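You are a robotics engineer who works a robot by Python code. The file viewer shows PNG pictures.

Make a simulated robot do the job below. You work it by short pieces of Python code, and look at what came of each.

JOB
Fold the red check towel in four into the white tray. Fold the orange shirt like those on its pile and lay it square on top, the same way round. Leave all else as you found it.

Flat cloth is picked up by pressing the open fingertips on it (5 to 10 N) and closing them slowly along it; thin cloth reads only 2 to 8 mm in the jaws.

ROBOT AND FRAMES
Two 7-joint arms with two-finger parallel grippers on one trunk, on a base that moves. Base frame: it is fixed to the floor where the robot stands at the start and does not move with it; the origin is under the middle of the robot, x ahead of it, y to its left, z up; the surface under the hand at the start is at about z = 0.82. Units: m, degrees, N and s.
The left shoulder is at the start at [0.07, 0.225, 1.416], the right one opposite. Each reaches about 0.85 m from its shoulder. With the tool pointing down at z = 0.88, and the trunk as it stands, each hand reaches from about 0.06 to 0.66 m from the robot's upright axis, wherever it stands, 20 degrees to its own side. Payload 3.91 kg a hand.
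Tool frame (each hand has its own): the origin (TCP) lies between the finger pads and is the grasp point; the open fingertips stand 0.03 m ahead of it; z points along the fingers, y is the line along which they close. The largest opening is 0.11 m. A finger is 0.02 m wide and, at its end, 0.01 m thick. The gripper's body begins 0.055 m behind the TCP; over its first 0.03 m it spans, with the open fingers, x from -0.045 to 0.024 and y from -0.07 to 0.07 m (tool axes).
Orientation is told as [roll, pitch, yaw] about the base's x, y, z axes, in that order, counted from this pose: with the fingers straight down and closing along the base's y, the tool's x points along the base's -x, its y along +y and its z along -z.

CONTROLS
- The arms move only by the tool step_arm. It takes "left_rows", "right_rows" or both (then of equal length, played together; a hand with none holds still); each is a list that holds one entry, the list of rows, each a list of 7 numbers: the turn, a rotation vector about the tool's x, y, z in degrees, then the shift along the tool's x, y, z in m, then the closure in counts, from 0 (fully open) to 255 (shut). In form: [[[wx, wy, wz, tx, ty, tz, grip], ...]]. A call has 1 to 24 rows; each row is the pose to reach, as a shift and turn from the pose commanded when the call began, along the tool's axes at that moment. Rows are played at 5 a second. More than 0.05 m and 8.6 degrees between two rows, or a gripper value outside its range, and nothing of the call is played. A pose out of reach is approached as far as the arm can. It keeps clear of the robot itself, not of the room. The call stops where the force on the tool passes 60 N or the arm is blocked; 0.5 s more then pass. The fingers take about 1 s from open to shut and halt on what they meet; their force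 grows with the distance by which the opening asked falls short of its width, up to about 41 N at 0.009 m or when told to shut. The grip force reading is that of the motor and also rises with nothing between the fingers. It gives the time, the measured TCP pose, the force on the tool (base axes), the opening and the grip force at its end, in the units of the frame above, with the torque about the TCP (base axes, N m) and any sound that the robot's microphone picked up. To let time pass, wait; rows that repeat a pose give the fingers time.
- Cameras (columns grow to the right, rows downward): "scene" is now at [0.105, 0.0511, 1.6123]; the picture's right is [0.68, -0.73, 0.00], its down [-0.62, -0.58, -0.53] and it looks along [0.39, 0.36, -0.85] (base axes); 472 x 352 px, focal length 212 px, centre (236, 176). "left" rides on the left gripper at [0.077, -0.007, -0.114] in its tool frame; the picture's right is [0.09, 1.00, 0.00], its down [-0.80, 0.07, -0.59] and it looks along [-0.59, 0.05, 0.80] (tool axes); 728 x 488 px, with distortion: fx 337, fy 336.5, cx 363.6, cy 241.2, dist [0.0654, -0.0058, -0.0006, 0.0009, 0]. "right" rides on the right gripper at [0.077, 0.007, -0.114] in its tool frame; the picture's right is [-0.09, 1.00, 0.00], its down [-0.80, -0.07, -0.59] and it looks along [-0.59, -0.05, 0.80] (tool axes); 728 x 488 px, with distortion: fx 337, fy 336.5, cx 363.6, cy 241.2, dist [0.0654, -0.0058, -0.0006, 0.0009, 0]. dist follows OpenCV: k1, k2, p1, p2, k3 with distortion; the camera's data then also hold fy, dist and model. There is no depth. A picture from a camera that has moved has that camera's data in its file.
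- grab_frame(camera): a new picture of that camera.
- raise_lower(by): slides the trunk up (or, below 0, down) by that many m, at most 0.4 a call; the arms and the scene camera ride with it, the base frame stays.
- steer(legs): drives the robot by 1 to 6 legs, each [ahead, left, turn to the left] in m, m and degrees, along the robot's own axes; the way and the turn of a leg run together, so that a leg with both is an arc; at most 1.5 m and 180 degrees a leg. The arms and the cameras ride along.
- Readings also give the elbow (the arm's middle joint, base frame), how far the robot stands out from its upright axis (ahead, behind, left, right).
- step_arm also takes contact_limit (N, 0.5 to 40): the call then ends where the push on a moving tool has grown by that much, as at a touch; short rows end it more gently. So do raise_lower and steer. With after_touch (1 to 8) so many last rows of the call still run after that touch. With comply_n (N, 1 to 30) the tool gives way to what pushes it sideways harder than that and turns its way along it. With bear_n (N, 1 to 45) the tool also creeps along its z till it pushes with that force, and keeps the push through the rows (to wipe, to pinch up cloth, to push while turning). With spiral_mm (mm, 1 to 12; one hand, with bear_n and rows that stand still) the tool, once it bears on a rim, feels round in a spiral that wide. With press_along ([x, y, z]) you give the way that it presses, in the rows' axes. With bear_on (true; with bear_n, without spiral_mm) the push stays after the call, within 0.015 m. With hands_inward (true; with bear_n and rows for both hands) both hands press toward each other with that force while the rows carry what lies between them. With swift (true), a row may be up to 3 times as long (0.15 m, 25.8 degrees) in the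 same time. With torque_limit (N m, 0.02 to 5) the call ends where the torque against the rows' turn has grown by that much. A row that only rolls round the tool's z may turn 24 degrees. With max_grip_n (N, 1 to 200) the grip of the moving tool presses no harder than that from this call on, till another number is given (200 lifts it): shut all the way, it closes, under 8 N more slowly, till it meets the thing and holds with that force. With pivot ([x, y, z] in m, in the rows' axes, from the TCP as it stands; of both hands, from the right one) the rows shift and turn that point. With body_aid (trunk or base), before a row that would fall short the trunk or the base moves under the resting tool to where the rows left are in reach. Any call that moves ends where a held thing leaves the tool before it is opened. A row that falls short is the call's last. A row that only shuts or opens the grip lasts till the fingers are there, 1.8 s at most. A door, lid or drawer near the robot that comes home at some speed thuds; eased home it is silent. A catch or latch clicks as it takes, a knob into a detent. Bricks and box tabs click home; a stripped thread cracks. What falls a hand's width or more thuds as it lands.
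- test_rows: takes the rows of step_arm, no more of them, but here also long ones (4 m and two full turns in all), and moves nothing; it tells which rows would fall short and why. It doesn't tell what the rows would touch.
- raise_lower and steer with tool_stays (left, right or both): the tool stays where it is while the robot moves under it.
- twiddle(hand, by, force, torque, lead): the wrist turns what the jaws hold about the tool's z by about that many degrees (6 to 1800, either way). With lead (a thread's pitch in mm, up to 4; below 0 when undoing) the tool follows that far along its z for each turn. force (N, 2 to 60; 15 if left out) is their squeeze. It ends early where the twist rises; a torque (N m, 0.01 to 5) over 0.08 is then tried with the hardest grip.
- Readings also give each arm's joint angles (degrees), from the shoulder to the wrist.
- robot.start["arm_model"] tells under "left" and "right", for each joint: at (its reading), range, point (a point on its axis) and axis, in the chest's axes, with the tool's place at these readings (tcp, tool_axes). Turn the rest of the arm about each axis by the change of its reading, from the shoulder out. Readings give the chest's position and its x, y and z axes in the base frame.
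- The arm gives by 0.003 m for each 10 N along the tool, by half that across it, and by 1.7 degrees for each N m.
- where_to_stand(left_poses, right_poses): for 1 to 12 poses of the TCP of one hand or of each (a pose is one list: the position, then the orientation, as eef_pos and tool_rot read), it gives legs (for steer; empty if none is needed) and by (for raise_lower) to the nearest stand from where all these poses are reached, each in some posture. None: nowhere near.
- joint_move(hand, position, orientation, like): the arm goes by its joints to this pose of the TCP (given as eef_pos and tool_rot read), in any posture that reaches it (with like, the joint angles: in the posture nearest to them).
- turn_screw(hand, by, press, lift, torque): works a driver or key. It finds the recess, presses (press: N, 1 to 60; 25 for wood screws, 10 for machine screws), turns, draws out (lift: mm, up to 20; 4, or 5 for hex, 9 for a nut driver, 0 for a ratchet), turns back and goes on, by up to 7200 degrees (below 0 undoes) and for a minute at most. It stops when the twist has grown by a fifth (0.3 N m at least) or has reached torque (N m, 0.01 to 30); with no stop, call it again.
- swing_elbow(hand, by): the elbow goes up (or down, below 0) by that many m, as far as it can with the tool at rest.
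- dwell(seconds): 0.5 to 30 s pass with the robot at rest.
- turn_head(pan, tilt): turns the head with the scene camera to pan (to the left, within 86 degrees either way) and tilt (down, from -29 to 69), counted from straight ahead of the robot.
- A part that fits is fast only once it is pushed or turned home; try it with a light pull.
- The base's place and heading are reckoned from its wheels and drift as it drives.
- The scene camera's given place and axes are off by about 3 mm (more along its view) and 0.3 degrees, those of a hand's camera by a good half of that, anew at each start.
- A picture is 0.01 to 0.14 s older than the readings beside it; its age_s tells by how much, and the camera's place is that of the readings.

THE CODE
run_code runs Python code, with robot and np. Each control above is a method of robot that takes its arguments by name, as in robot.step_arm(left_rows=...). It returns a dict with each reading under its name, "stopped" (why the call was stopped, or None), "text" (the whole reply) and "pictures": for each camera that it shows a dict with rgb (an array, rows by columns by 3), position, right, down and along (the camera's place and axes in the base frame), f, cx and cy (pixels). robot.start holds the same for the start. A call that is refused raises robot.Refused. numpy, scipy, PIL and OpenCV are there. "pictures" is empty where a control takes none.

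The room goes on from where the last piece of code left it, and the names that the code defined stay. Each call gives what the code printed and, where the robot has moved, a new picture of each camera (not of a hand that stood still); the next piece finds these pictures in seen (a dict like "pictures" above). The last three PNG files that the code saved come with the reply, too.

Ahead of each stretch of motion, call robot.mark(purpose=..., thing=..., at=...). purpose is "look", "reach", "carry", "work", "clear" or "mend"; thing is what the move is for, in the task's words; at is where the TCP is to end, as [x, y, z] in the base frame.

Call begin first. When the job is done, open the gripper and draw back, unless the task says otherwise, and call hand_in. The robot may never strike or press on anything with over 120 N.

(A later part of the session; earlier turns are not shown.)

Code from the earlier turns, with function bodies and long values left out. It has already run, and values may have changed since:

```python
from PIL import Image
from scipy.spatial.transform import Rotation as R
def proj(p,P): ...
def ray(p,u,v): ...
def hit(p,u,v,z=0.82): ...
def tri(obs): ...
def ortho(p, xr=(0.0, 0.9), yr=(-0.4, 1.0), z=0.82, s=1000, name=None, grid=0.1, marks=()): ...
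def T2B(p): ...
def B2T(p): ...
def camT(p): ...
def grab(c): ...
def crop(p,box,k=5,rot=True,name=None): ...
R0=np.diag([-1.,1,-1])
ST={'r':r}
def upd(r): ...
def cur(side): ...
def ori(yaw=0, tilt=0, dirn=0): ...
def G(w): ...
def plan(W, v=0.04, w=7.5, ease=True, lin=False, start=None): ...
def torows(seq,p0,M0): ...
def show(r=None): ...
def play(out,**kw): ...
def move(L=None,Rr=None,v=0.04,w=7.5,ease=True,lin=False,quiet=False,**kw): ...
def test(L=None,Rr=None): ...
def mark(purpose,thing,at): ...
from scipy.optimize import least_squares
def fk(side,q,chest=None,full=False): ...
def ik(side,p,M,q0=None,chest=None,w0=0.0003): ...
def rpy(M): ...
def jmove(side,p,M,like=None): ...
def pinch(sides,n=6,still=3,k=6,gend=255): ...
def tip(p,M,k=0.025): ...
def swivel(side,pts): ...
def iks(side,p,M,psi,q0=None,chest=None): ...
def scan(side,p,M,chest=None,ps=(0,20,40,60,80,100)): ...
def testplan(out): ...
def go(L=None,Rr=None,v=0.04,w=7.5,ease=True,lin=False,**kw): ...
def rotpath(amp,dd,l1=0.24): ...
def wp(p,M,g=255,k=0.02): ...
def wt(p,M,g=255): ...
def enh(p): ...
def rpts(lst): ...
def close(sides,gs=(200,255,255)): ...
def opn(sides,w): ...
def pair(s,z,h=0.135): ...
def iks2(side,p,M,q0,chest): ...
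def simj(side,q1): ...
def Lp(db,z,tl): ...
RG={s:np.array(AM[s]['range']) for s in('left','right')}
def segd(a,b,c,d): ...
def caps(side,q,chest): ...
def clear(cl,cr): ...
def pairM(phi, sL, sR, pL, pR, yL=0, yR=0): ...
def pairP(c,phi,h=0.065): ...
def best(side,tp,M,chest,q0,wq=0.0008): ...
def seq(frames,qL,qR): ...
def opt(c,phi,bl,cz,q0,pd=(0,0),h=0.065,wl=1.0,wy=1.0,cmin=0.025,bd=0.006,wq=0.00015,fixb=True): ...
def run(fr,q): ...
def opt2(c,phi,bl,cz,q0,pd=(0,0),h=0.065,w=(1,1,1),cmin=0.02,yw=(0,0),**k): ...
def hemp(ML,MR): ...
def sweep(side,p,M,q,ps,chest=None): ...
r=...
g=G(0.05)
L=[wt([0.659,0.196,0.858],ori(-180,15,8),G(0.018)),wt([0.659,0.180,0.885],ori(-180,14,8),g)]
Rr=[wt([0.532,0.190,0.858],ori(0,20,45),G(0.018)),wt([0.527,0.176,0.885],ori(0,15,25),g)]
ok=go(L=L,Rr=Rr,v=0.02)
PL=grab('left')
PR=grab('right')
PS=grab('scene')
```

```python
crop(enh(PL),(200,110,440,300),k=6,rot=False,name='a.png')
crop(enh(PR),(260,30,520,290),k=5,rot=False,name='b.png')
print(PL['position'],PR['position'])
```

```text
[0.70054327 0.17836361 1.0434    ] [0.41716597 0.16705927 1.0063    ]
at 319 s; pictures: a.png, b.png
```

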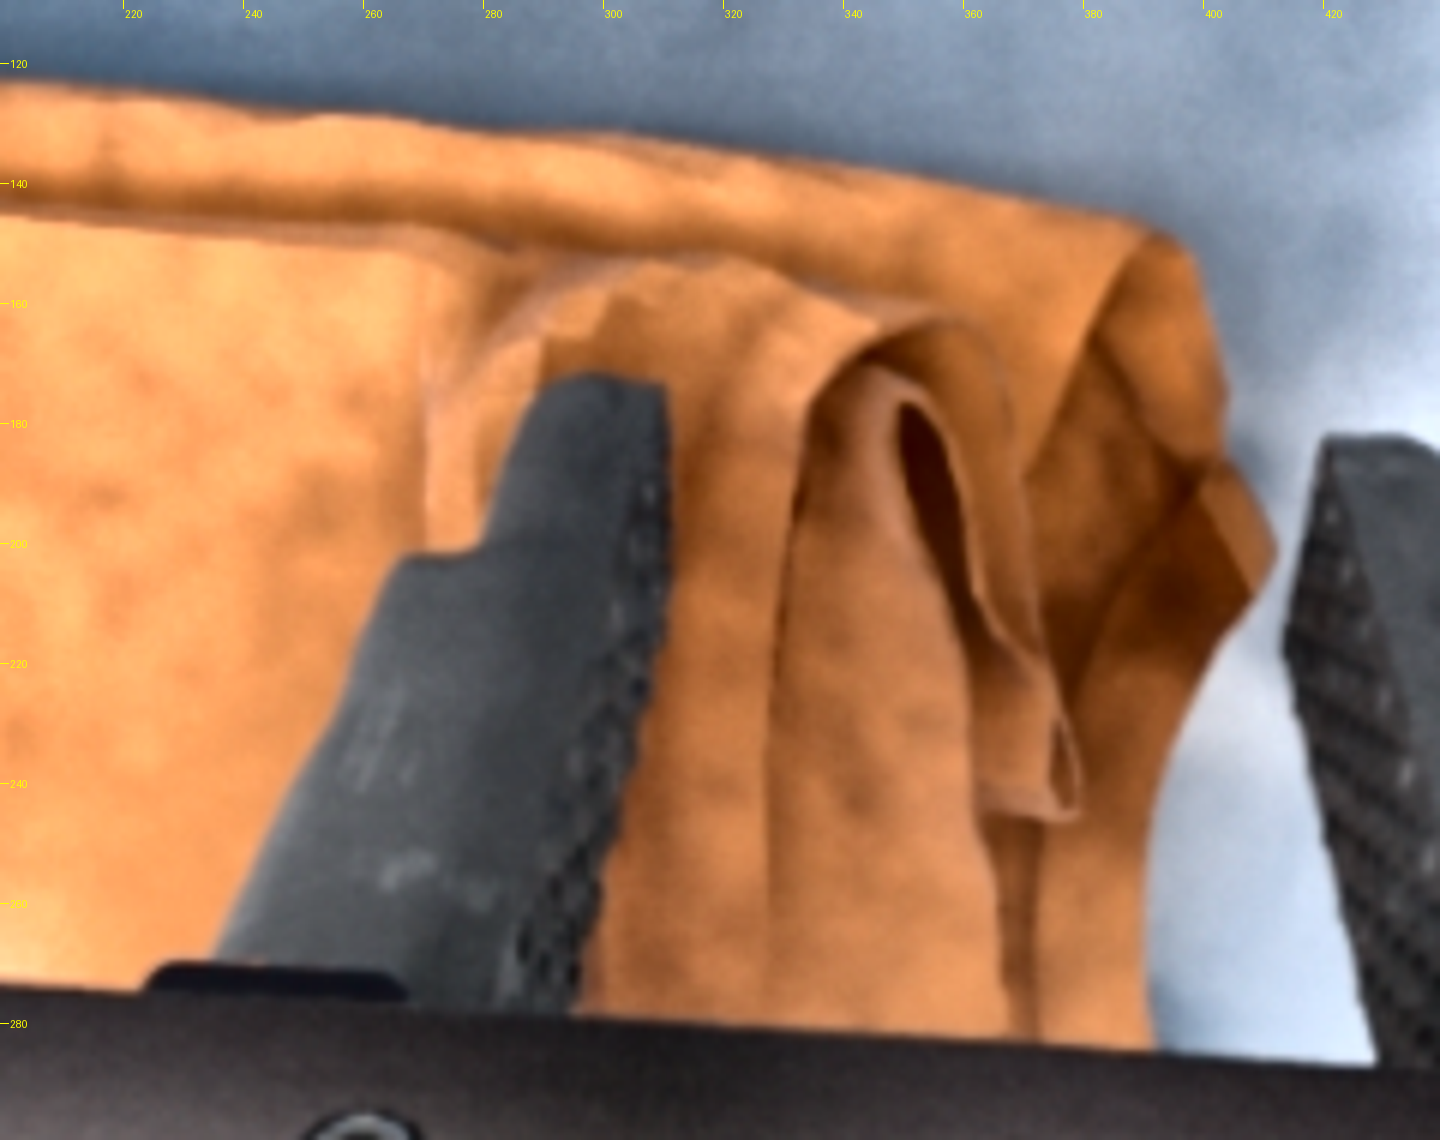

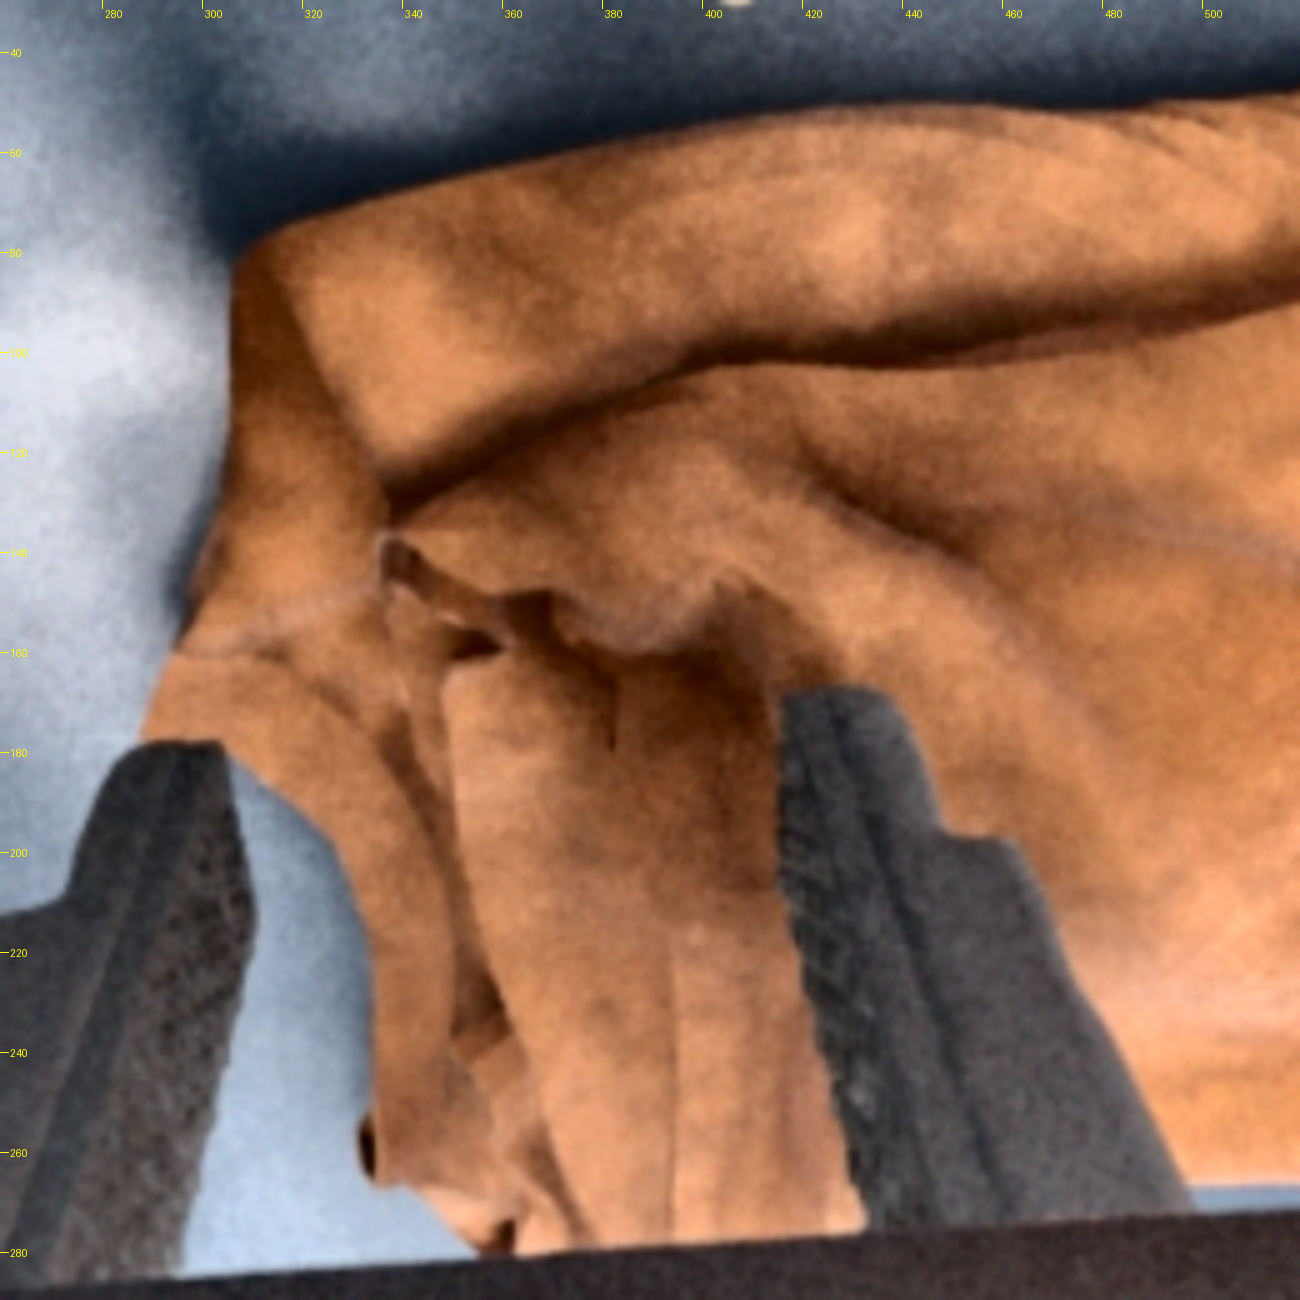

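```python
g=G(0.061)
for a,b in(((13,33),(14,33)),((15,28),(15,30)),((17,25),(16,28)),((19,22),(18,25)),((18,12),(18,25))):
    ML=ori(-180,*a);MR=ori(0,*b)
    L=[wt([0.654,0.1735,0.862],ML,g),wt([0.654,0.1735,0.830],ML,g)];Rr=[wt([0.533,0.165,0.862],MR,g),wt([0.533,0.165,0.830],MR,g)]
    out=plan({'left':L+[wt([0.657,0.175,0.82],ML,g)],'right':Rr+[wt([0.536,0.166,0.82],MR,g)]},0.02)
    print(a,b,end=' ')
    if testplan(out):pass
```

```text
(13, 33) (14, 33) 5 rows: every row is in reach
(15, 28) (15, 30) 5 rows: every row is in reach
(17, 25) (16, 28) 5 rows: every row is in reach
(19, 22) (18, 25) 5 rows: every row is in reach
(18, 12) (18, 25) 5 rows: every row is in reach
at 319 s; pictures: scene
```

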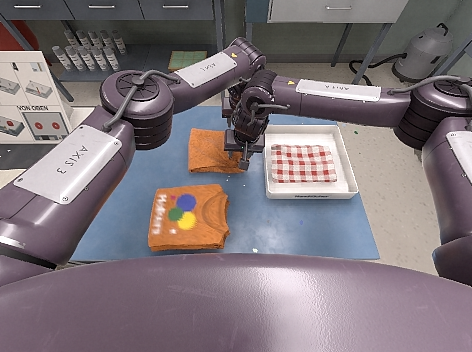

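```python
ML=ori(-180,17,24);MR=ori(0,16,27)
q,e,a,m=best('left',np.array([0.656,0.174,0.823]),ML,None,np.array(ST['r']['left_joint angles'],float));print(np.round(q),e,a,m)
mark('reach','orange shirt, both shoulder corners with the hem',tip([0.594,0.17,0.826],ML,0.03))
L=[wt([0.654,0.1735,0.862],ML,g),wt([0.654,0.1735,0.831],ML,g)];Rr=[wt([0.533,0.165,0.862],MR,g),wt([0.533,0.165,0.831],MR,g)]
ok=go(L=L,Rr=Rr,v=0.02)
PL=grab('left');PR=grab('right')
crop(enh(PL),(200,90,500,290),k=4,rot=False,name='a.png')
crop(enh(PR),(220,60,520,290),k=4,rot=False,name='b.png')
```

```text
[  80.  -23. -146.   22.  -53.   24.  -26.] 0.0007032373946299649 0.2423426159565869 3.552713678800501e-15
5 rows: every row is in reach
left [0.6446 0.1727 0.8592] z [ 0.26  0.12 -0.96] y [ 0.02 -0.99 -0.12] F [-0.6 -0.3 -1. ] gap 0.0611 gf 0.0 q [65, -11, -56, 24, -58, -54, -83]
right [0.5262 0.1621 0.86  ] z [ 0.25  0.12 -0.96] y [-0.02  0.99  0.12] F [-0.9 -0.5  0.2] gap 0.0611 gf 0.1 q [78, 20, -102, 84, -60, -19, 150]
t 322.6 chest z 1.2653 stopped None ["left joints allow a turn about the tool's z of: [90.0, -150.0]", "right joints allow a turn about the tool's z of: [140.0, -160.0]"]
at 323 s; pictures: scene, right, left, a.png, b.png
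```

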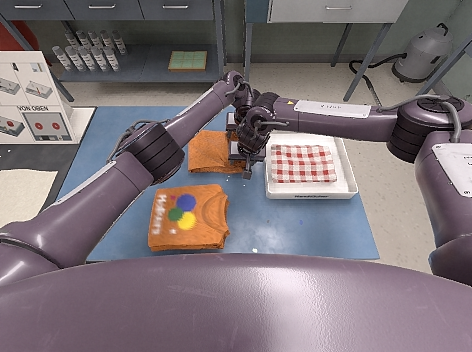

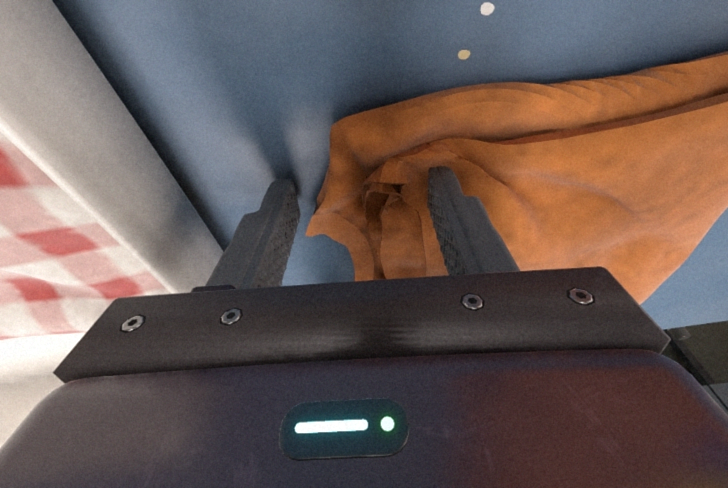

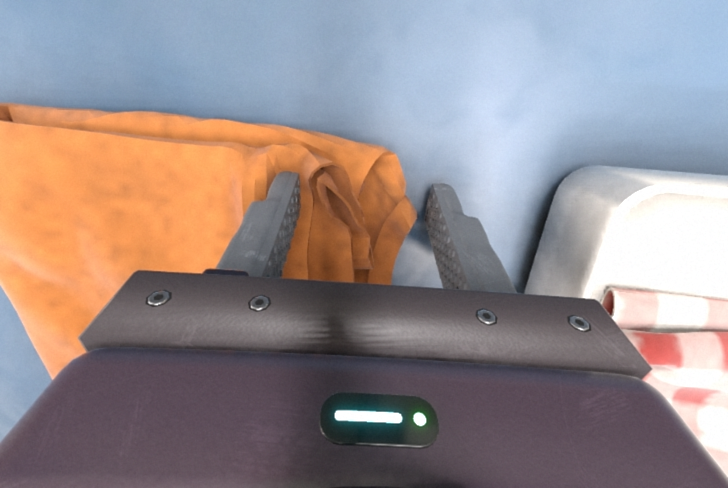

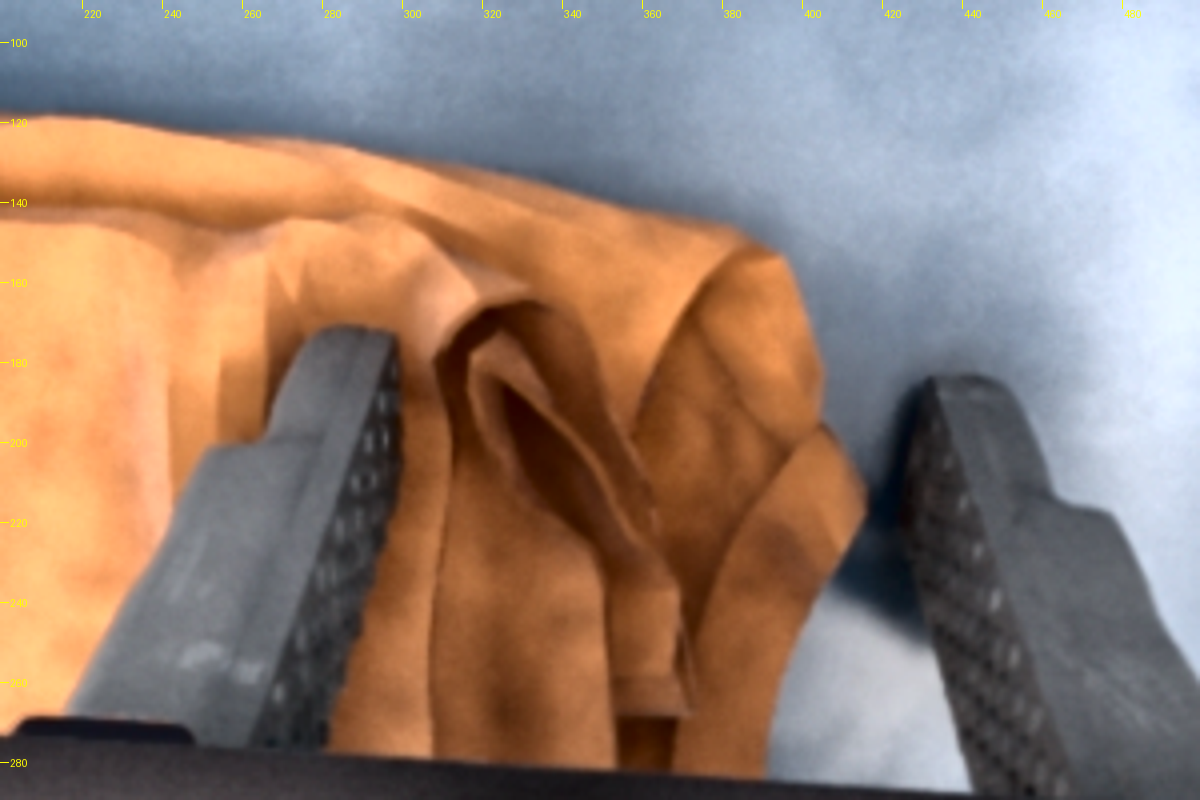

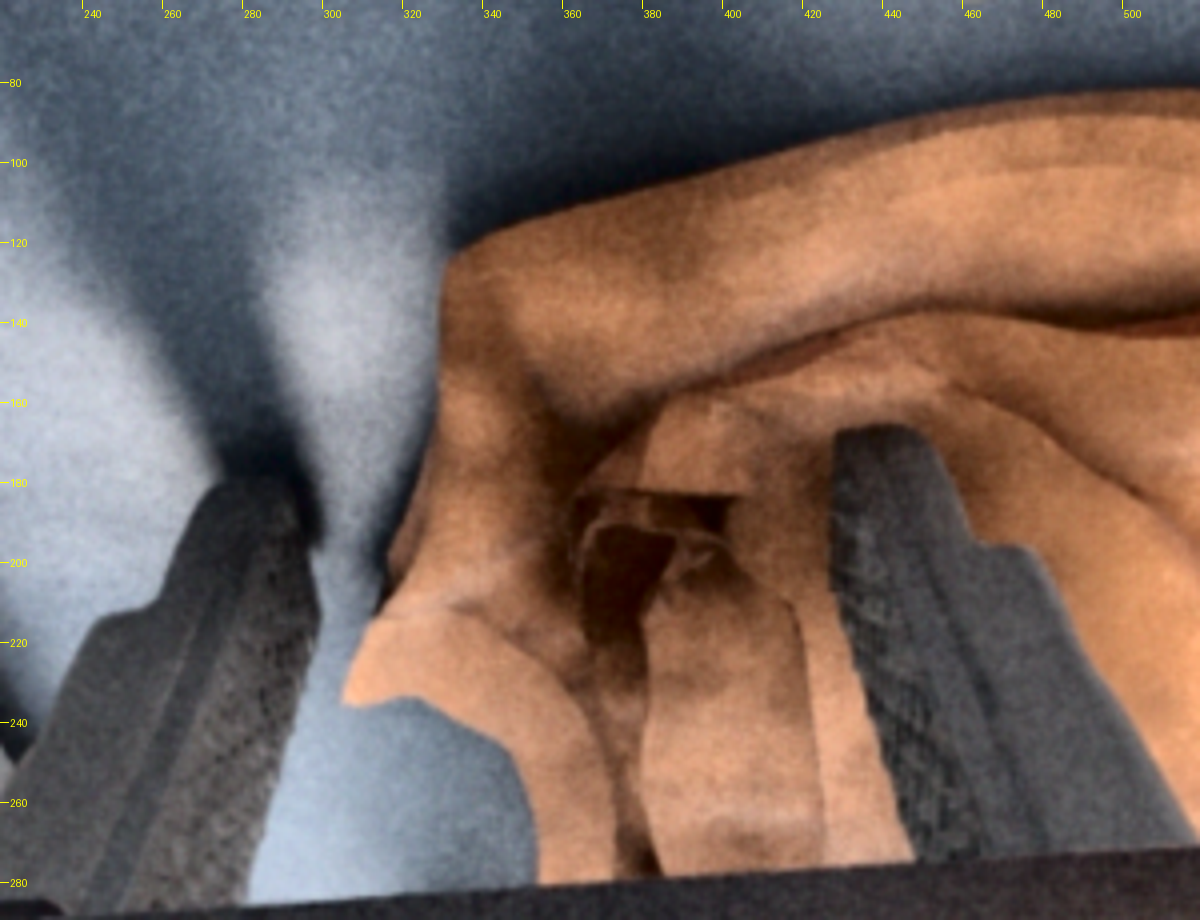

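```python
pinch(['left','right'],n=7,k=8)
PL=grab('left');PR=grab('right')
crop(enh(PL),(200,90,500,290),k=4,rot=False,name='a.png')
crop(enh(PR),(220,60,520,290),k=4,rot=False,name='b.png')
```

```text
left [0.6465 0.1726 0.8585] z [ 0.27  0.12 -0.95] y [ 0.01 -0.99 -0.12] F [0.2 1.  7.6] gap 0.007 gf 25.7 q [65, -12, -57, 22, -56, -54, -85]
right [0.5278 0.1644 0.857 ] z [ 0.25  0.13 -0.96] y [-0.02  0.99  0.13] F [0.8 0.4 7.7] gap 0.007 gf 27.1 q [77, 20, -101, 83, -59, -19, 150]
t 327.6 chest z 1.2654 stopped None ["left joints allow a turn about the tool's z of: [90.0, -150.0]", "right joints allow a turn about the tool's z of: [140.0, -160.0]"]
at 328 s; pictures: scene, right, left, a.png, b.png
```

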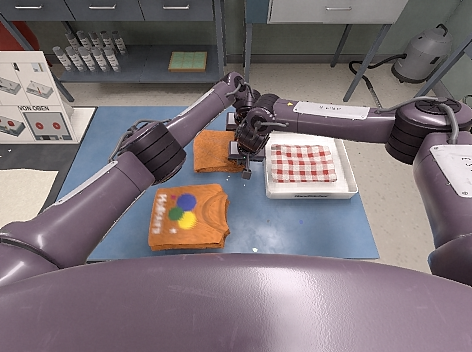

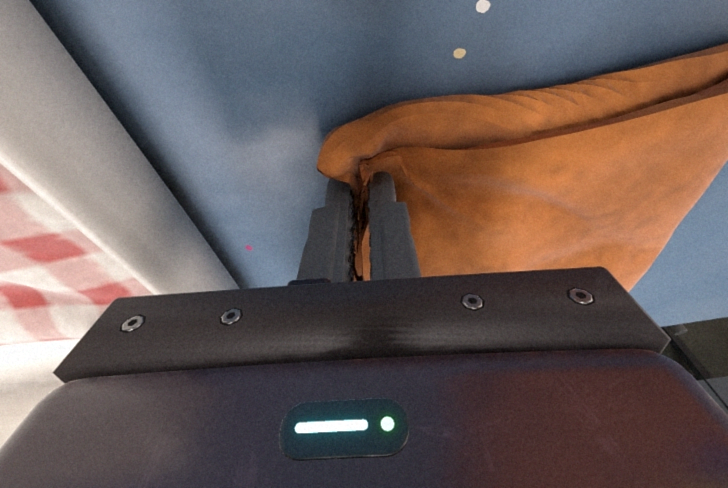

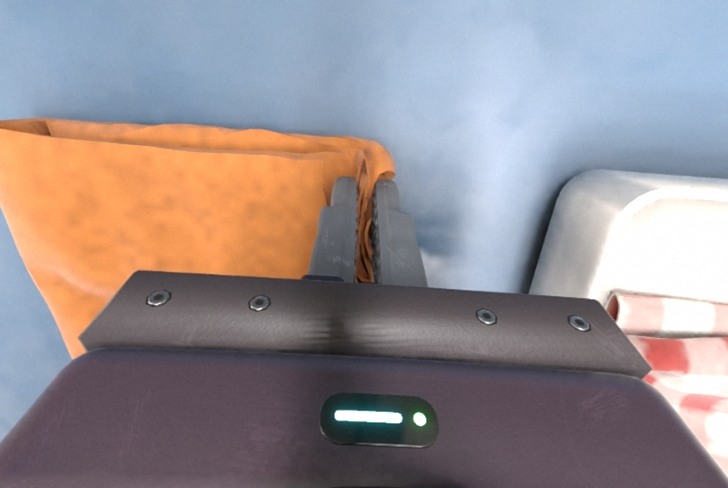

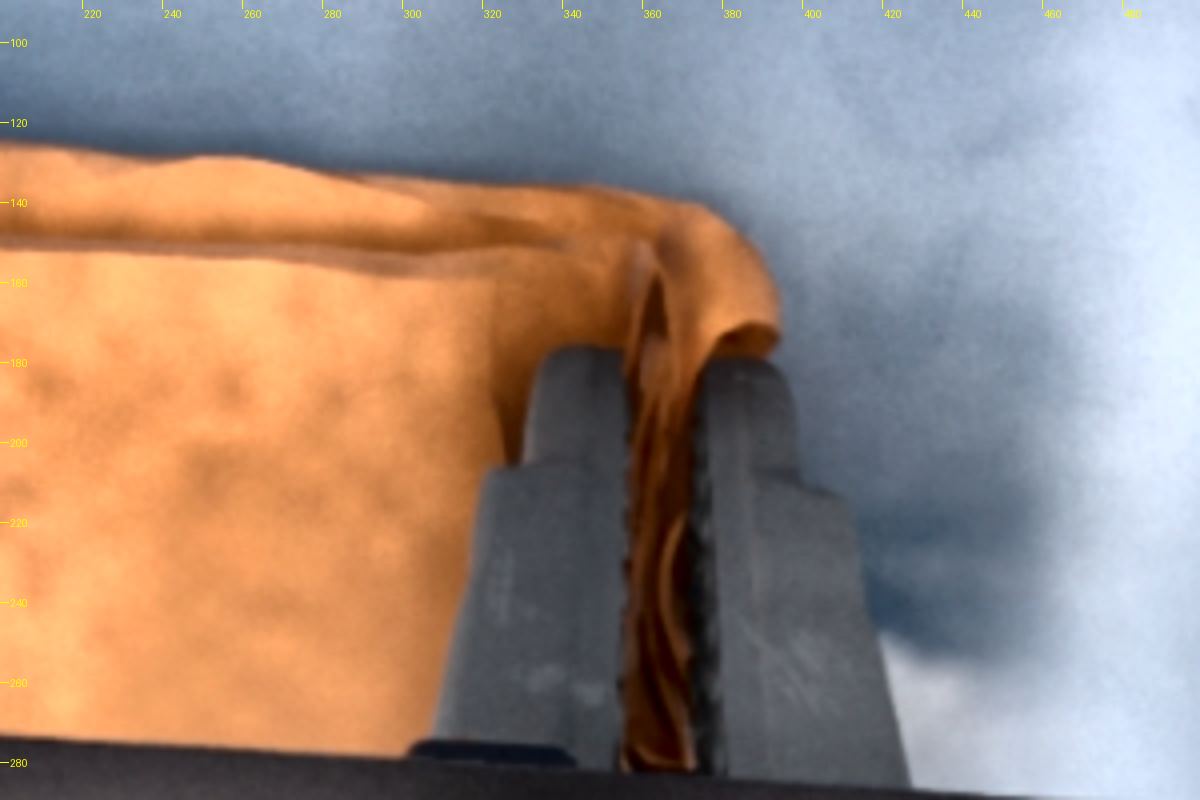

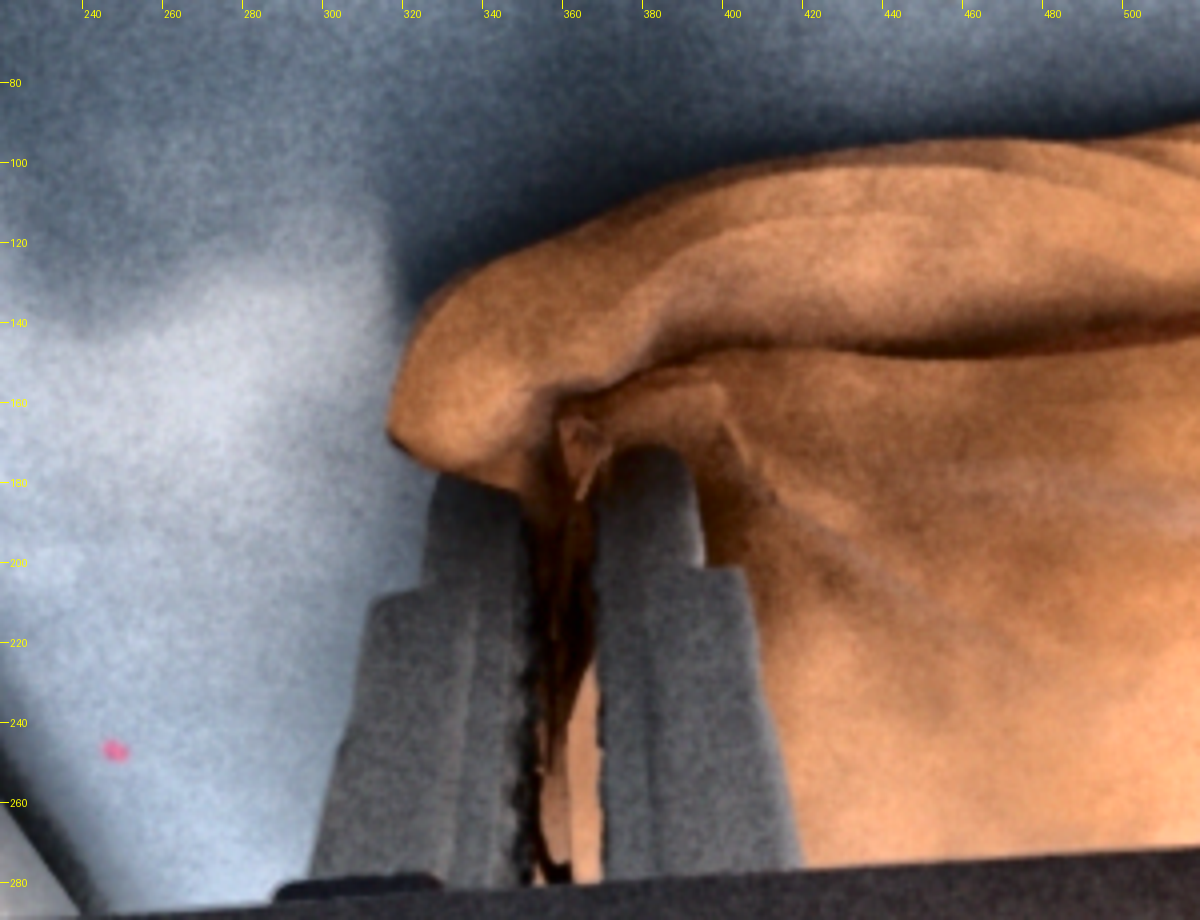

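```python
mark('carry','orange shirt onto its pile',[0.33,0.26,0.93])
L=[wt([0.652,0.182,0.855],ori(-180,16,12)),wt([0.640,0.205,0.890],ori(-180,14,-20))]
Rr=[wt([0.531,0.175,0.855],ori(0,16,27)),wt([0.519,0.202,0.890],ori(0,16,35))]
ok=go(L=L,Rr=Rr,v=0.025)
PL=grab('left');PR=grab('right');PS=grab('scene')
Image.fromarray(enh(PL)['rgb']).resize((1092,732),Image.BICUBIC).save('a.png')
Image.fromarray(enh(PR)['rgb']).resize((1092,732),Image.BICUBIC).save('b.png')
p,M=cur('left');q=np.array(ST['r']['left_joint angles'],float)
print(swivel('left',fk('left',q,None,True)[2]));sweep('left',p,M,q,(55,70,85,100,115))
```

```text
5 rows: every row is in reach
left [0.6342 0.2078 0.913 ] z [ 0.22 -0.08 -0.97] y [-0.   -1.    0.09] F [ 0.1 -1.1 -2. ] gap 0.0067 gf 24.1 q [62, 2, -47, 45, -77, -50, -71]
right [0.5126 0.1962 0.9141] z [ 0.22  0.15 -0.96] y [-0.01  0.99  0.15] F [-0.1 -1.9 -1.5] gap 0.0067 gf 25.5 q [81, 18, -96, 87, -68, -17, 157]
t 329.5 chest z 1.2653 stopped None ["left joints allow a turn about the tool's z of: [160.0, -280.0]", "right joints allow a turn about the tool's z of: [20.0, -180.0]"]
42.657050495788766
  psi 55 [ 67   4 -59  44 -76 -38 -66] err 0.00 margin 8 elbow [0.35  0.412 1.158]
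  psi 70 [ 73   6 -73  46 -74 -25 -59] err 0.00 margin 10 elbow [0.358 0.417 1.182]
  psi 85 [ 79   6 -88  48 -70 -13 -51] err 0.00 margin 14 elbow [0.365 0.418 1.208]
  psi 100 [  85    5 -103   51  -64   -1  -43] err 0.00 margin 20 elbow [0.369 0.415 1.235]
  psi 115 [  91    3 -117   54  -57    9  -34] err 0.00 margin 26 elbow [0.37  0.407 1.264]
at 330 s; pictures: scene, right, left, a.png, b.png
```

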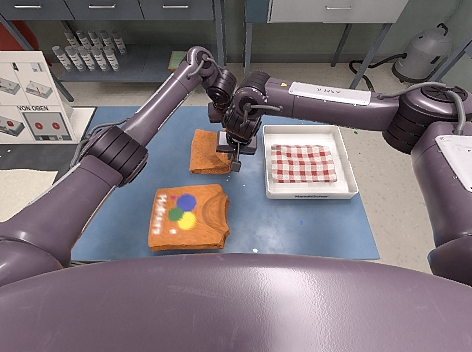

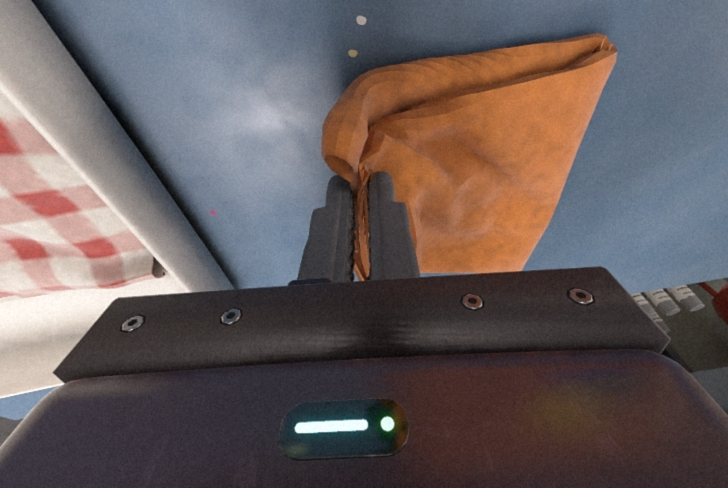

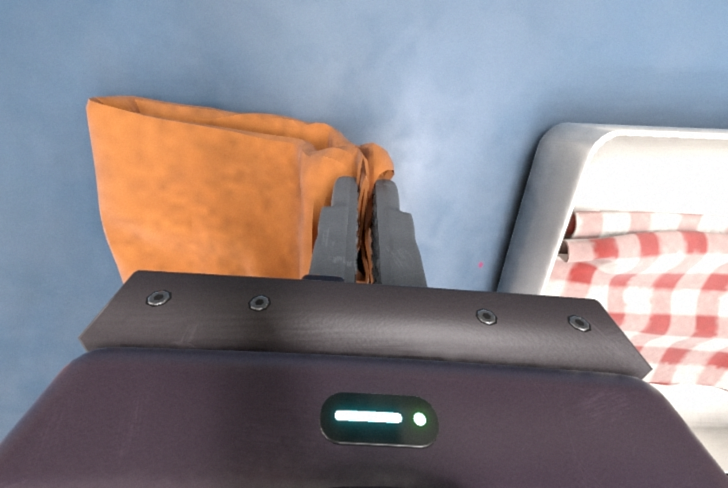

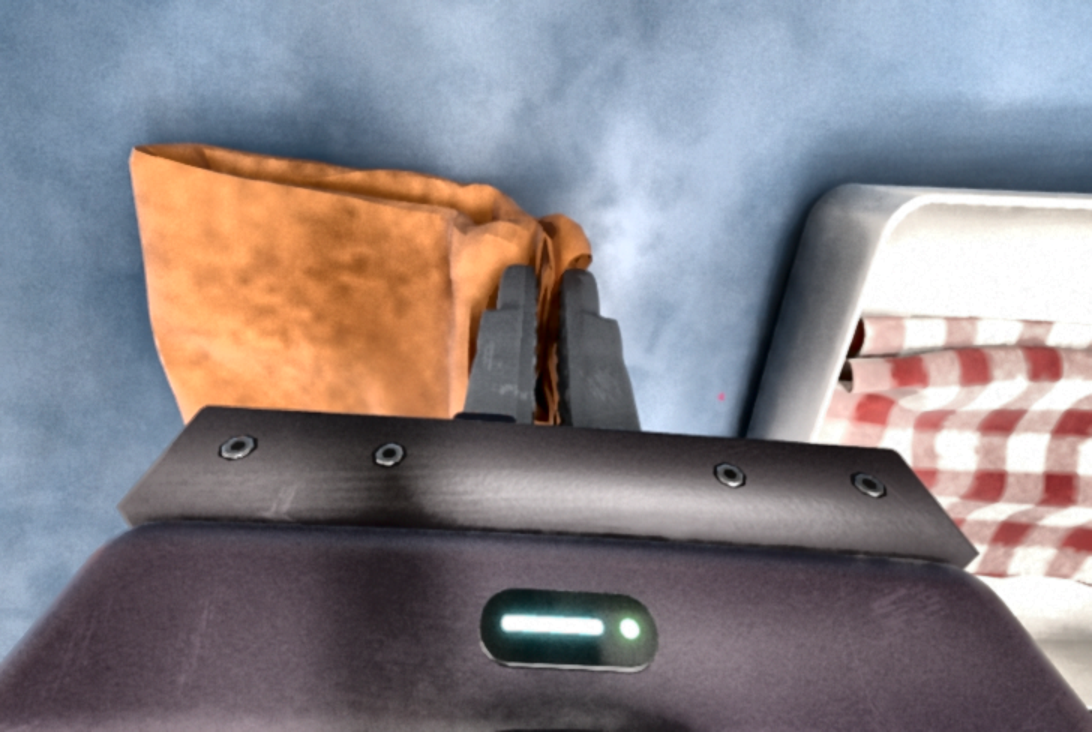

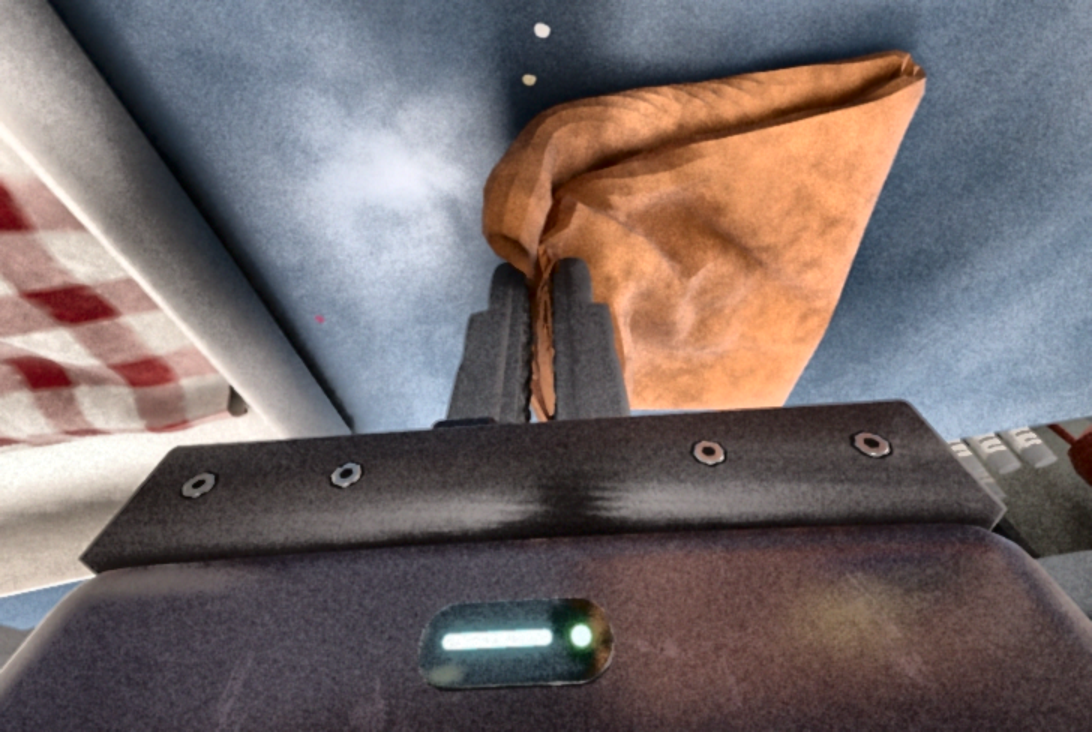

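```python
r=upd(robot.swing_elbow(hand='left',by=0.10));show(r)
r=upd(robot.raise_lower(by=0.172));show(r)
PL=grab('left');PR=grab('right');PS=grab('scene')
Image.fromarray(enh(PS)['rgb']).resize((1416,1056),Image.BICUBIC).save('a.png')
qq=np.r_[ST['r']['left_joint angles'],ST['r']['right_joint angles']].astype(float)
cz=B2T(ST['r']['chest position']);print(cz)
res=[]
for c,phi,pd in [([0.55,0.235,1.065],-67,(0,0)),([0.52,0.27,1.07],-45,(0,0)),([0.46,0.32,1.07],0,(0,0)),([0.39,0.38,1.07],45,(0,0)),([0.36,0.40,1.07],68,(0,0)),([0.331,0.42,1.065],90,(0,0)),([0.331,0.35,0.975],90,(12,12)),([0.331,0.267,0.91],90,(25,25))]:
    qq,o=opt2(c,phi,cz[1],cz[2],qq,pd,0.0605,(1,1,1),0.0);res.append((c,phi,o))
```

```text
left [0.6343 0.2075 0.9139] z [ 0.22 -0.09 -0.97] y [-0.   -1.    0.09] F [-0.9 -1.3 -0.2] gap 0.0067 gf 23.0 q [85, 6, -101, 52, -65, -3, -43]
right [0.5125 0.1961 0.9139] z [ 0.22  0.15 -0.96] y [-0.01  0.99  0.15] F [-0.2 -1.  -0.6] gap 0.0067 gf 25.0 q [82, 18, -97, 87, -68, -16, 157]
t 331.5 chest z 1.2645 stopped None []
left [0.6347 0.2076 1.0846] z [ 0.22 -0.08 -0.97] y [-0.   -1.    0.09] F [-1.  -0.9 -1.3] gap 0.0067 gf 23.7 q [85, 6, -102, 52, -65, -3, -42]
right [0.5137 0.1969 1.0855] z [ 0.22  0.15 -0.96] y [-0.01  0.99  0.15] F [-1.  -0.3 -1.7] gap 0.0067 gf 25.4 q [82, 17, -96, 87, -68, -16, 157]
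t 334.5 chest z 1.4367 stopped None []
[0.00639644 0.18317878 1.4367    ]
[0.55 0.24 1.06] -67 0.18317878038743754 1.4367  | l ori(-157,0,-36) [  89    6 -109   49  -74   12  -22] | r ori(23,2,52) [  89    4 -104   75  -74    2  138] clr 0.000
code95:12: RuntimeWarning: invalid value encountered in arccos
  p,M=fk(sd,qq,ch);z=M[:,2];tilt=np.degrees(np.arccos(-z[2]));dirn=np.degrees(np.arctan2(z[1],z[0]))
numpy/linalg/_linalg.py:2431: RuntimeWarning: invalid value encountered in det
  r = _umath_linalg.det(a, signature=signature)
Traceback (most recent call last):
  File "code112", line 10, in <module>
    qq,o=opt2(c,phi,cz[1],cz[2],qq,pd,0.0605,(1,1,1),0.0);res.append((c,phi,o))
         ~~~~^^^^^^^^^^^^^^^^^^^^^^^^^^^^^^^^^^^^^^^^^^^^
  File "code95", line 13, in opt2
    Y=ori(0,tilt,dirn)@R0.T;yaw=R.from_matrix(Y.T@M@R0.T).as_euler('zyx',degrees=True)[0]
                                ~~~~~~~~~~~~~^^^^^^^^^^^^
numpy.linalg.LinAlgError: SVD did not converge
at 335 s; pictures: scene, right, left, a.png
```

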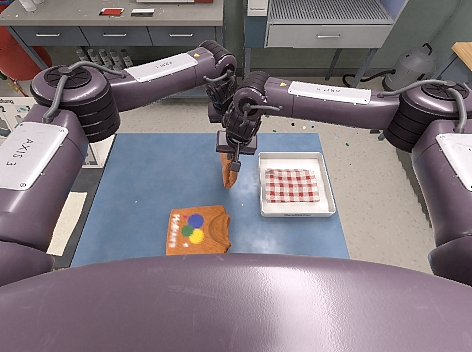

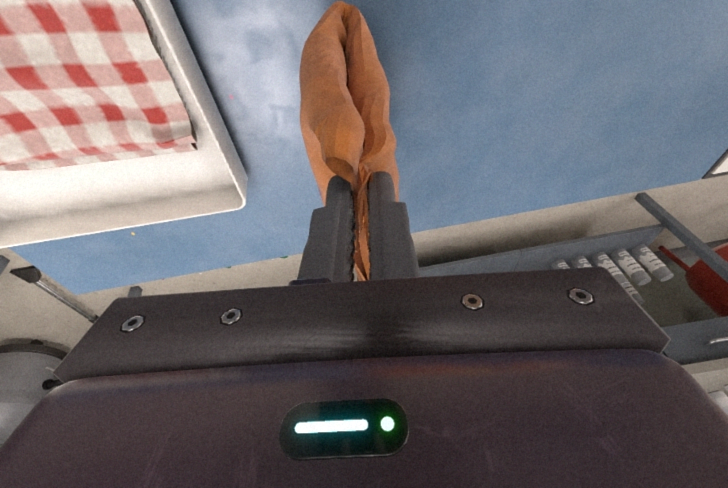

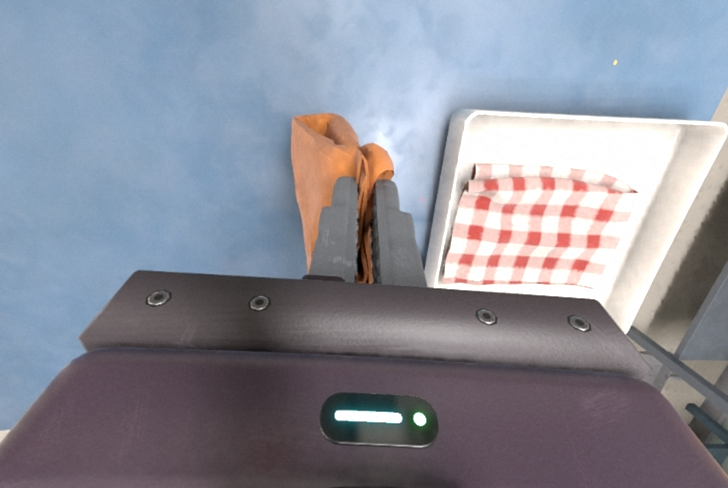

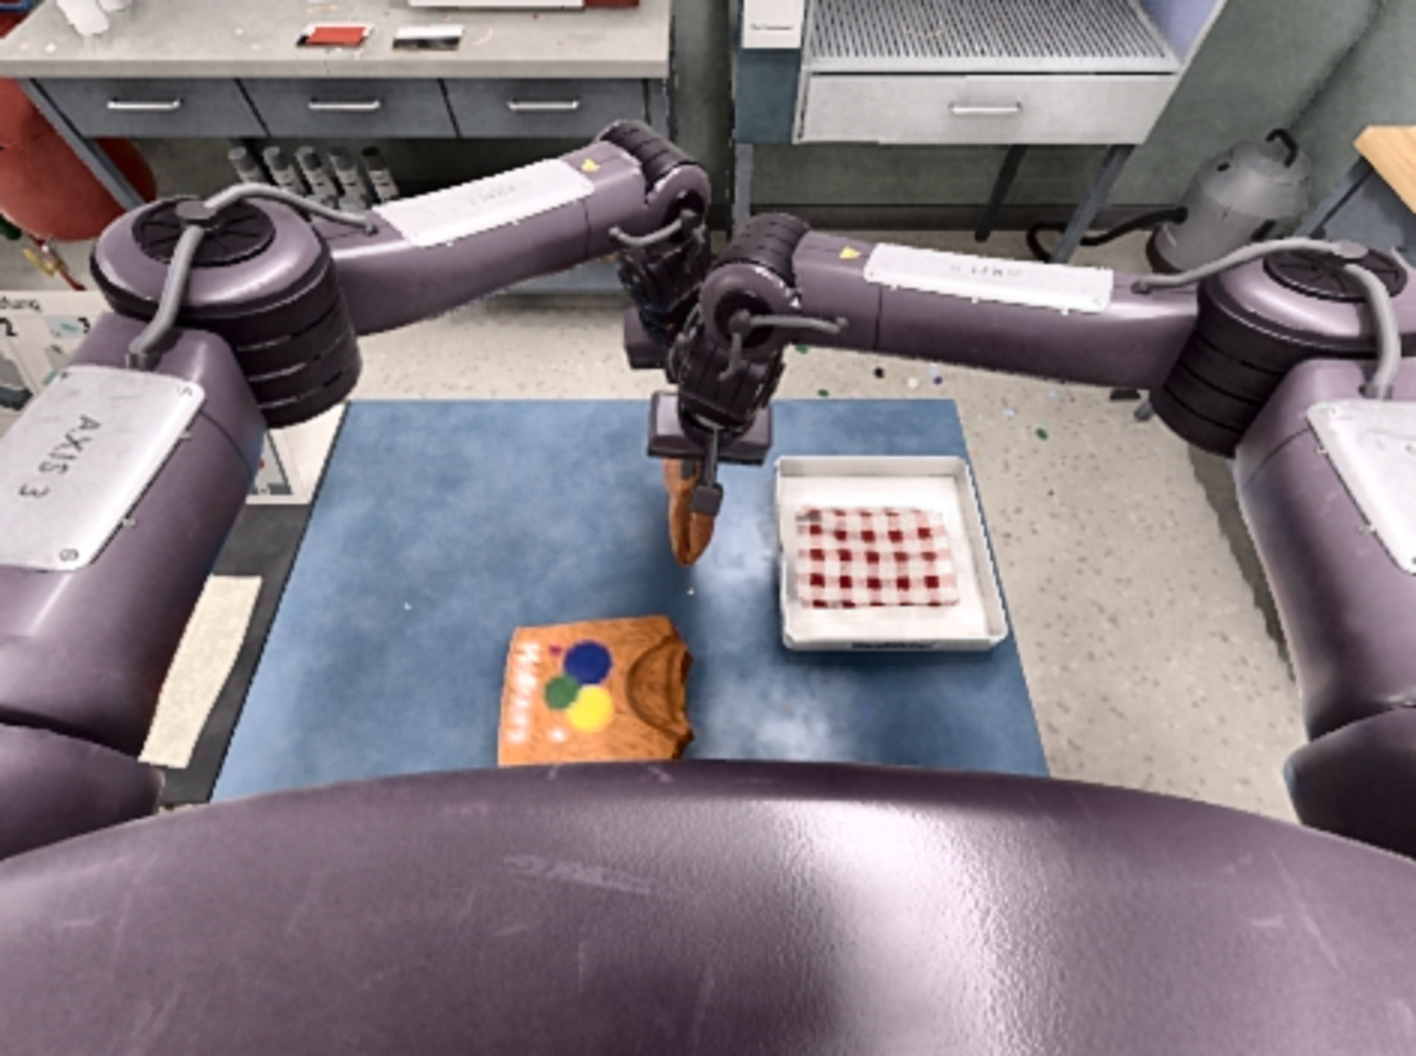

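```python
def opt3(c,phi,q0,pd=(0,0),sp=(-12,12),h=0.0605,w=(1,1,1),cmin=0.005,yw=(0,0),ch=None,mgn=10):
    PLp,PRp=pairP(c,phi,h);M0=pairM(phi,*sp,*pd,*yw)
    rg=np.r_[RG['left'],RG['right']];ch=B2T(ST['r']['chest position']) if ch is None else ch;w=np.array(w)*0.1
    def f(q):
        pl,Ml,cl=caps('left',q[:7],ch);pr,Mr,cr=caps('right',q[7:],ch)
        mg=np.minimum(q-rg[:,0],rg[:,1]-q)
        dd=np.array([segd(a,b,c_,d)-r-s for a,b,r in cl[1:] for c_,d,s in cr[1:]])
        return np.r_[(pl+0.03*Ml[:,2]-PLp)*30,(pr+0.03*Mr[:,2]-PRp)*30,R.from_matrix(M0[0].T@Ml).as_rotvec()*w,R.from_matrix(M0[1].T@Mr).as_rotvec()*w,np.maximum(0,mgn-mg)*0.01,np.maximum(0,cmin-dd)*10,(q-q0)*0.00015]
    q=least_squares(f,np.clip(q0,rg[:,0]+1,rg[:,1]-1),bounds=(rg[:,0],rg[:,1]),max_nfev=40).x;txt='';out=[]
    for sd,qq,P in(('left',q[:7],PLp),('right',q[7:],PRp)):
        p,M=fk(sd,qq,ch);M=R.from_matrix(M).as_matrix();z=M[:,2];tilt=np.degrees(np.arccos(np.clip(-z[2],-1,1)));dirn=np.degrees(np.arctan2(z[1],z[0]))
        Y=ori(0,tilt,dirn)@R0.T;yaw=R.from_matrix(Y.T@M@R0.T).as_euler('zyx',degrees=True)[0]
        txt+=' | %s ori(%.0f,%.0f,%.0f) %s'%(sd[0],yaw,tilt,dirn,np.round(qq).astype(int));out.append(wt(P,M))
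    print(np.round(c,2),phi,txt,'clr %.3f'%clear(caps('left',q[:7],ch)[2],caps('right',q[7:],ch)[2]))
    return q,out
qq=np.r_[ST['r']['left_joint angles'],ST['r']['right_joint angles']].astype(float)
res=[]
for c,phi,pd in [([0.555,0.23,1.065],-67,(0,0)),([0.525,0.26,1.07],-45,(0,0)),([0.495,0.29,1.07],-22,(0,0)),([0.46,0.32,1.07],0,(0,0)),([0.425,0.35,1.07],22,(0,0)),([0.39,0.38,1.07],45,(0,0)),([0.36,0.40,1.07],68,(0,0)),([0.331,0.42,1.065],90,(0,0)),([0.331,0.35,0.975],90,(12,12)),([0.331,0.267,0.91],90,(25,25))]:
    qq,o=opt3(c,phi,qq,pd);res.append(o)
for n in (4,6,7,8):
    out=plan({'left':[o[0] for o in res[:n]],'right':[o[1] for o in res[:n]]},0.035,7.5);print(n,end=' ');testplan(out)
```

```text
[0.56 0.23 1.06] -67  | l ori(-157,12,23) [  87   10 -103   61  -74   -7  -16] | r ori(23,12,23) [ 85  12 -99  86 -72 -14 140] clr 0.005
[0.52 0.26 1.07] -45  | l ori(-135,12,46) [  93   18 -111   76  -74   -3   14] | r ori(45,12,44) [ 85  14 -98  90 -70 -11 119] clr 0.005
[0.5  0.29 1.07] -22  | l ori(-112,12,68) [  98   24 -117   89  -74    0   42] | r ori(68,12,67) [ 86  13 -99  88 -68  -6  97] clr 0.005
[0.46 0.32 1.07] 0  | l ori(-90,12,91) [ 102   31 -122  101  -74    2   68] | r ori(90,12,89) [  86    8 -100   84  -68    0   75] clr 0.005
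[0.42 0.35 1.07] 22  | l ori(-68,12,113) [ 105   38 -125  111  -74    3   91] | r ori(112,12,111) [  86    0 -100   75  -70    5   53] clr 0.005
[0.39 0.38 1.07] 45  | l ori(-45,12,136) [ 106   47 -126  121  -74    3  114] | r ori(135,12,132) [  87  -11 -102   63  -72   13   31] clr 0.005
[0.36 0.4  1.07] 68  | l ori(-22,12,159) [ 105   54 -126  127  -74    3  137] | r ori(157,16,120) [ 82 -13 -96  61 -72   6   8] clr 0.007
[0.33 0.42 1.06] 90  | l ori(-0,11,-178) [ 104   63 -127  133  -72    0  156] | r ori(178,21,109) [ 76 -14 -92  64 -67  -1 -13] clr 0.005
[0.33 0.35 0.98] 90  | l ori(-5,13,164) [  85   38 -124  118  -65   -8  162] | r ori(-179,18,136) [ 69 -12 -98  55 -69   2 -25] clr 0.005
[0.33 0.27 0.91] 90  | l ori(-9,20,146) [  69   14 -116   94  -74   -8  162] | r ori(-177,29,122) [ 59  10 -97  67 -56   5 -41] clr 0.005
4 14 rows: every row is in reach
6 20 rows: every row is in reach
7 23 rows: every row is in reach
8 26 rows: left hand would fall short: row 24 (row 24: joint 4, 5 at its end (1 is at the shoulder); short by 0.005 m and 208.0 degrees; another posture of the arm reaches the last pose; with body_aid the robot looks for a place from which the rows are in reach)
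at 336 s; pictures: scene
```

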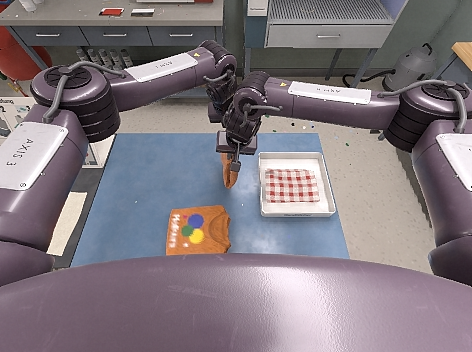

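```python
qq2=qq.copy()
qq=np.r_[105,54,-126,127,-74,3,137,82,-13,-96,61,-72,6,8.];ex=[]
for c,phi,pd in [([0.331,0.42,1.065],85,(0,0)),([0.331,0.35,0.975],85,(12,12)),([0.331,0.267,0.91],85,(25,25))]:
    qq,o=opt3(c,phi,qq,pd);ex.append(o)
al=res[:7]+ex
testplan(plan({'left':[o[0] for o in al],'right':[o[1] for o in al]},0.035,7.5))
ok=go(L=[o[0] for o in res[:7]],Rr=[o[1] for o in res[:7]],v=0.035)
PL=grab('left');PR=grab('right');PS=grab('scene')
Image.fromarray(enh(PS)['rgb']).resize((1416,1056),Image.BICUBIC).save('a.png')
```

```text
[0.33 0.42 1.06] 85  | l ori(-5,12,176) [ 104   62 -126  132  -73    0  151] | r ori(173,20,110) [ 77 -14 -92  64 -68  -1  -7] clr 0.005
[0.33 0.35 0.98] 85  | l ori(-8,14,150) [  86   35 -125  118  -67   -9  162] | r ori(176,17,132) [ 70 -10 -99  59 -67   2 -19] clr 0.005
[0.33 0.27 0.91] 85  | l ori(-13,20,136) [  71   12 -119   94  -74   -8  162] | r ori(178,29,116) [ 60  13 -98  72 -52   3 -35] clr 0.005
32 rows: left hand would fall short: row 20, 21, 22 (row 20: the arm would meet the other arm; short by 0.004 m and 0.0 degrees; another posture of the arm reaches the last pose; with body_aid the robot looks for a place from which the rows are in reach)
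23 rows: every row is in reach
left [0.3091 0.4211 1.0986] z [-0.19  0.07 -0.98] y [ 0.38  0.93 -0.01] F [-0.1  0.4 -1.4] gap 0.0063 gf 22.2 q [104, 54, -123, 128, -75, 2, 138]
right [0.4184 0.3693 1.099 ] z [-0.13  0.23 -0.96] y [-0.4  -0.9  -0.16] F [-0.6 -1.3 -1.3] gap 0.0063 gf 23.8 q [96, -14, -115, 71, -52, 22, 24]
t 341.8 chest z 1.4374 stopped None ["left joints allow a turn about the tool's z of: [310.0, -30.0]", "right joints allow a turn about the tool's z of: [160.0, -80.0]"]
at 342 s; pictures: scene, right, left, a.png
```

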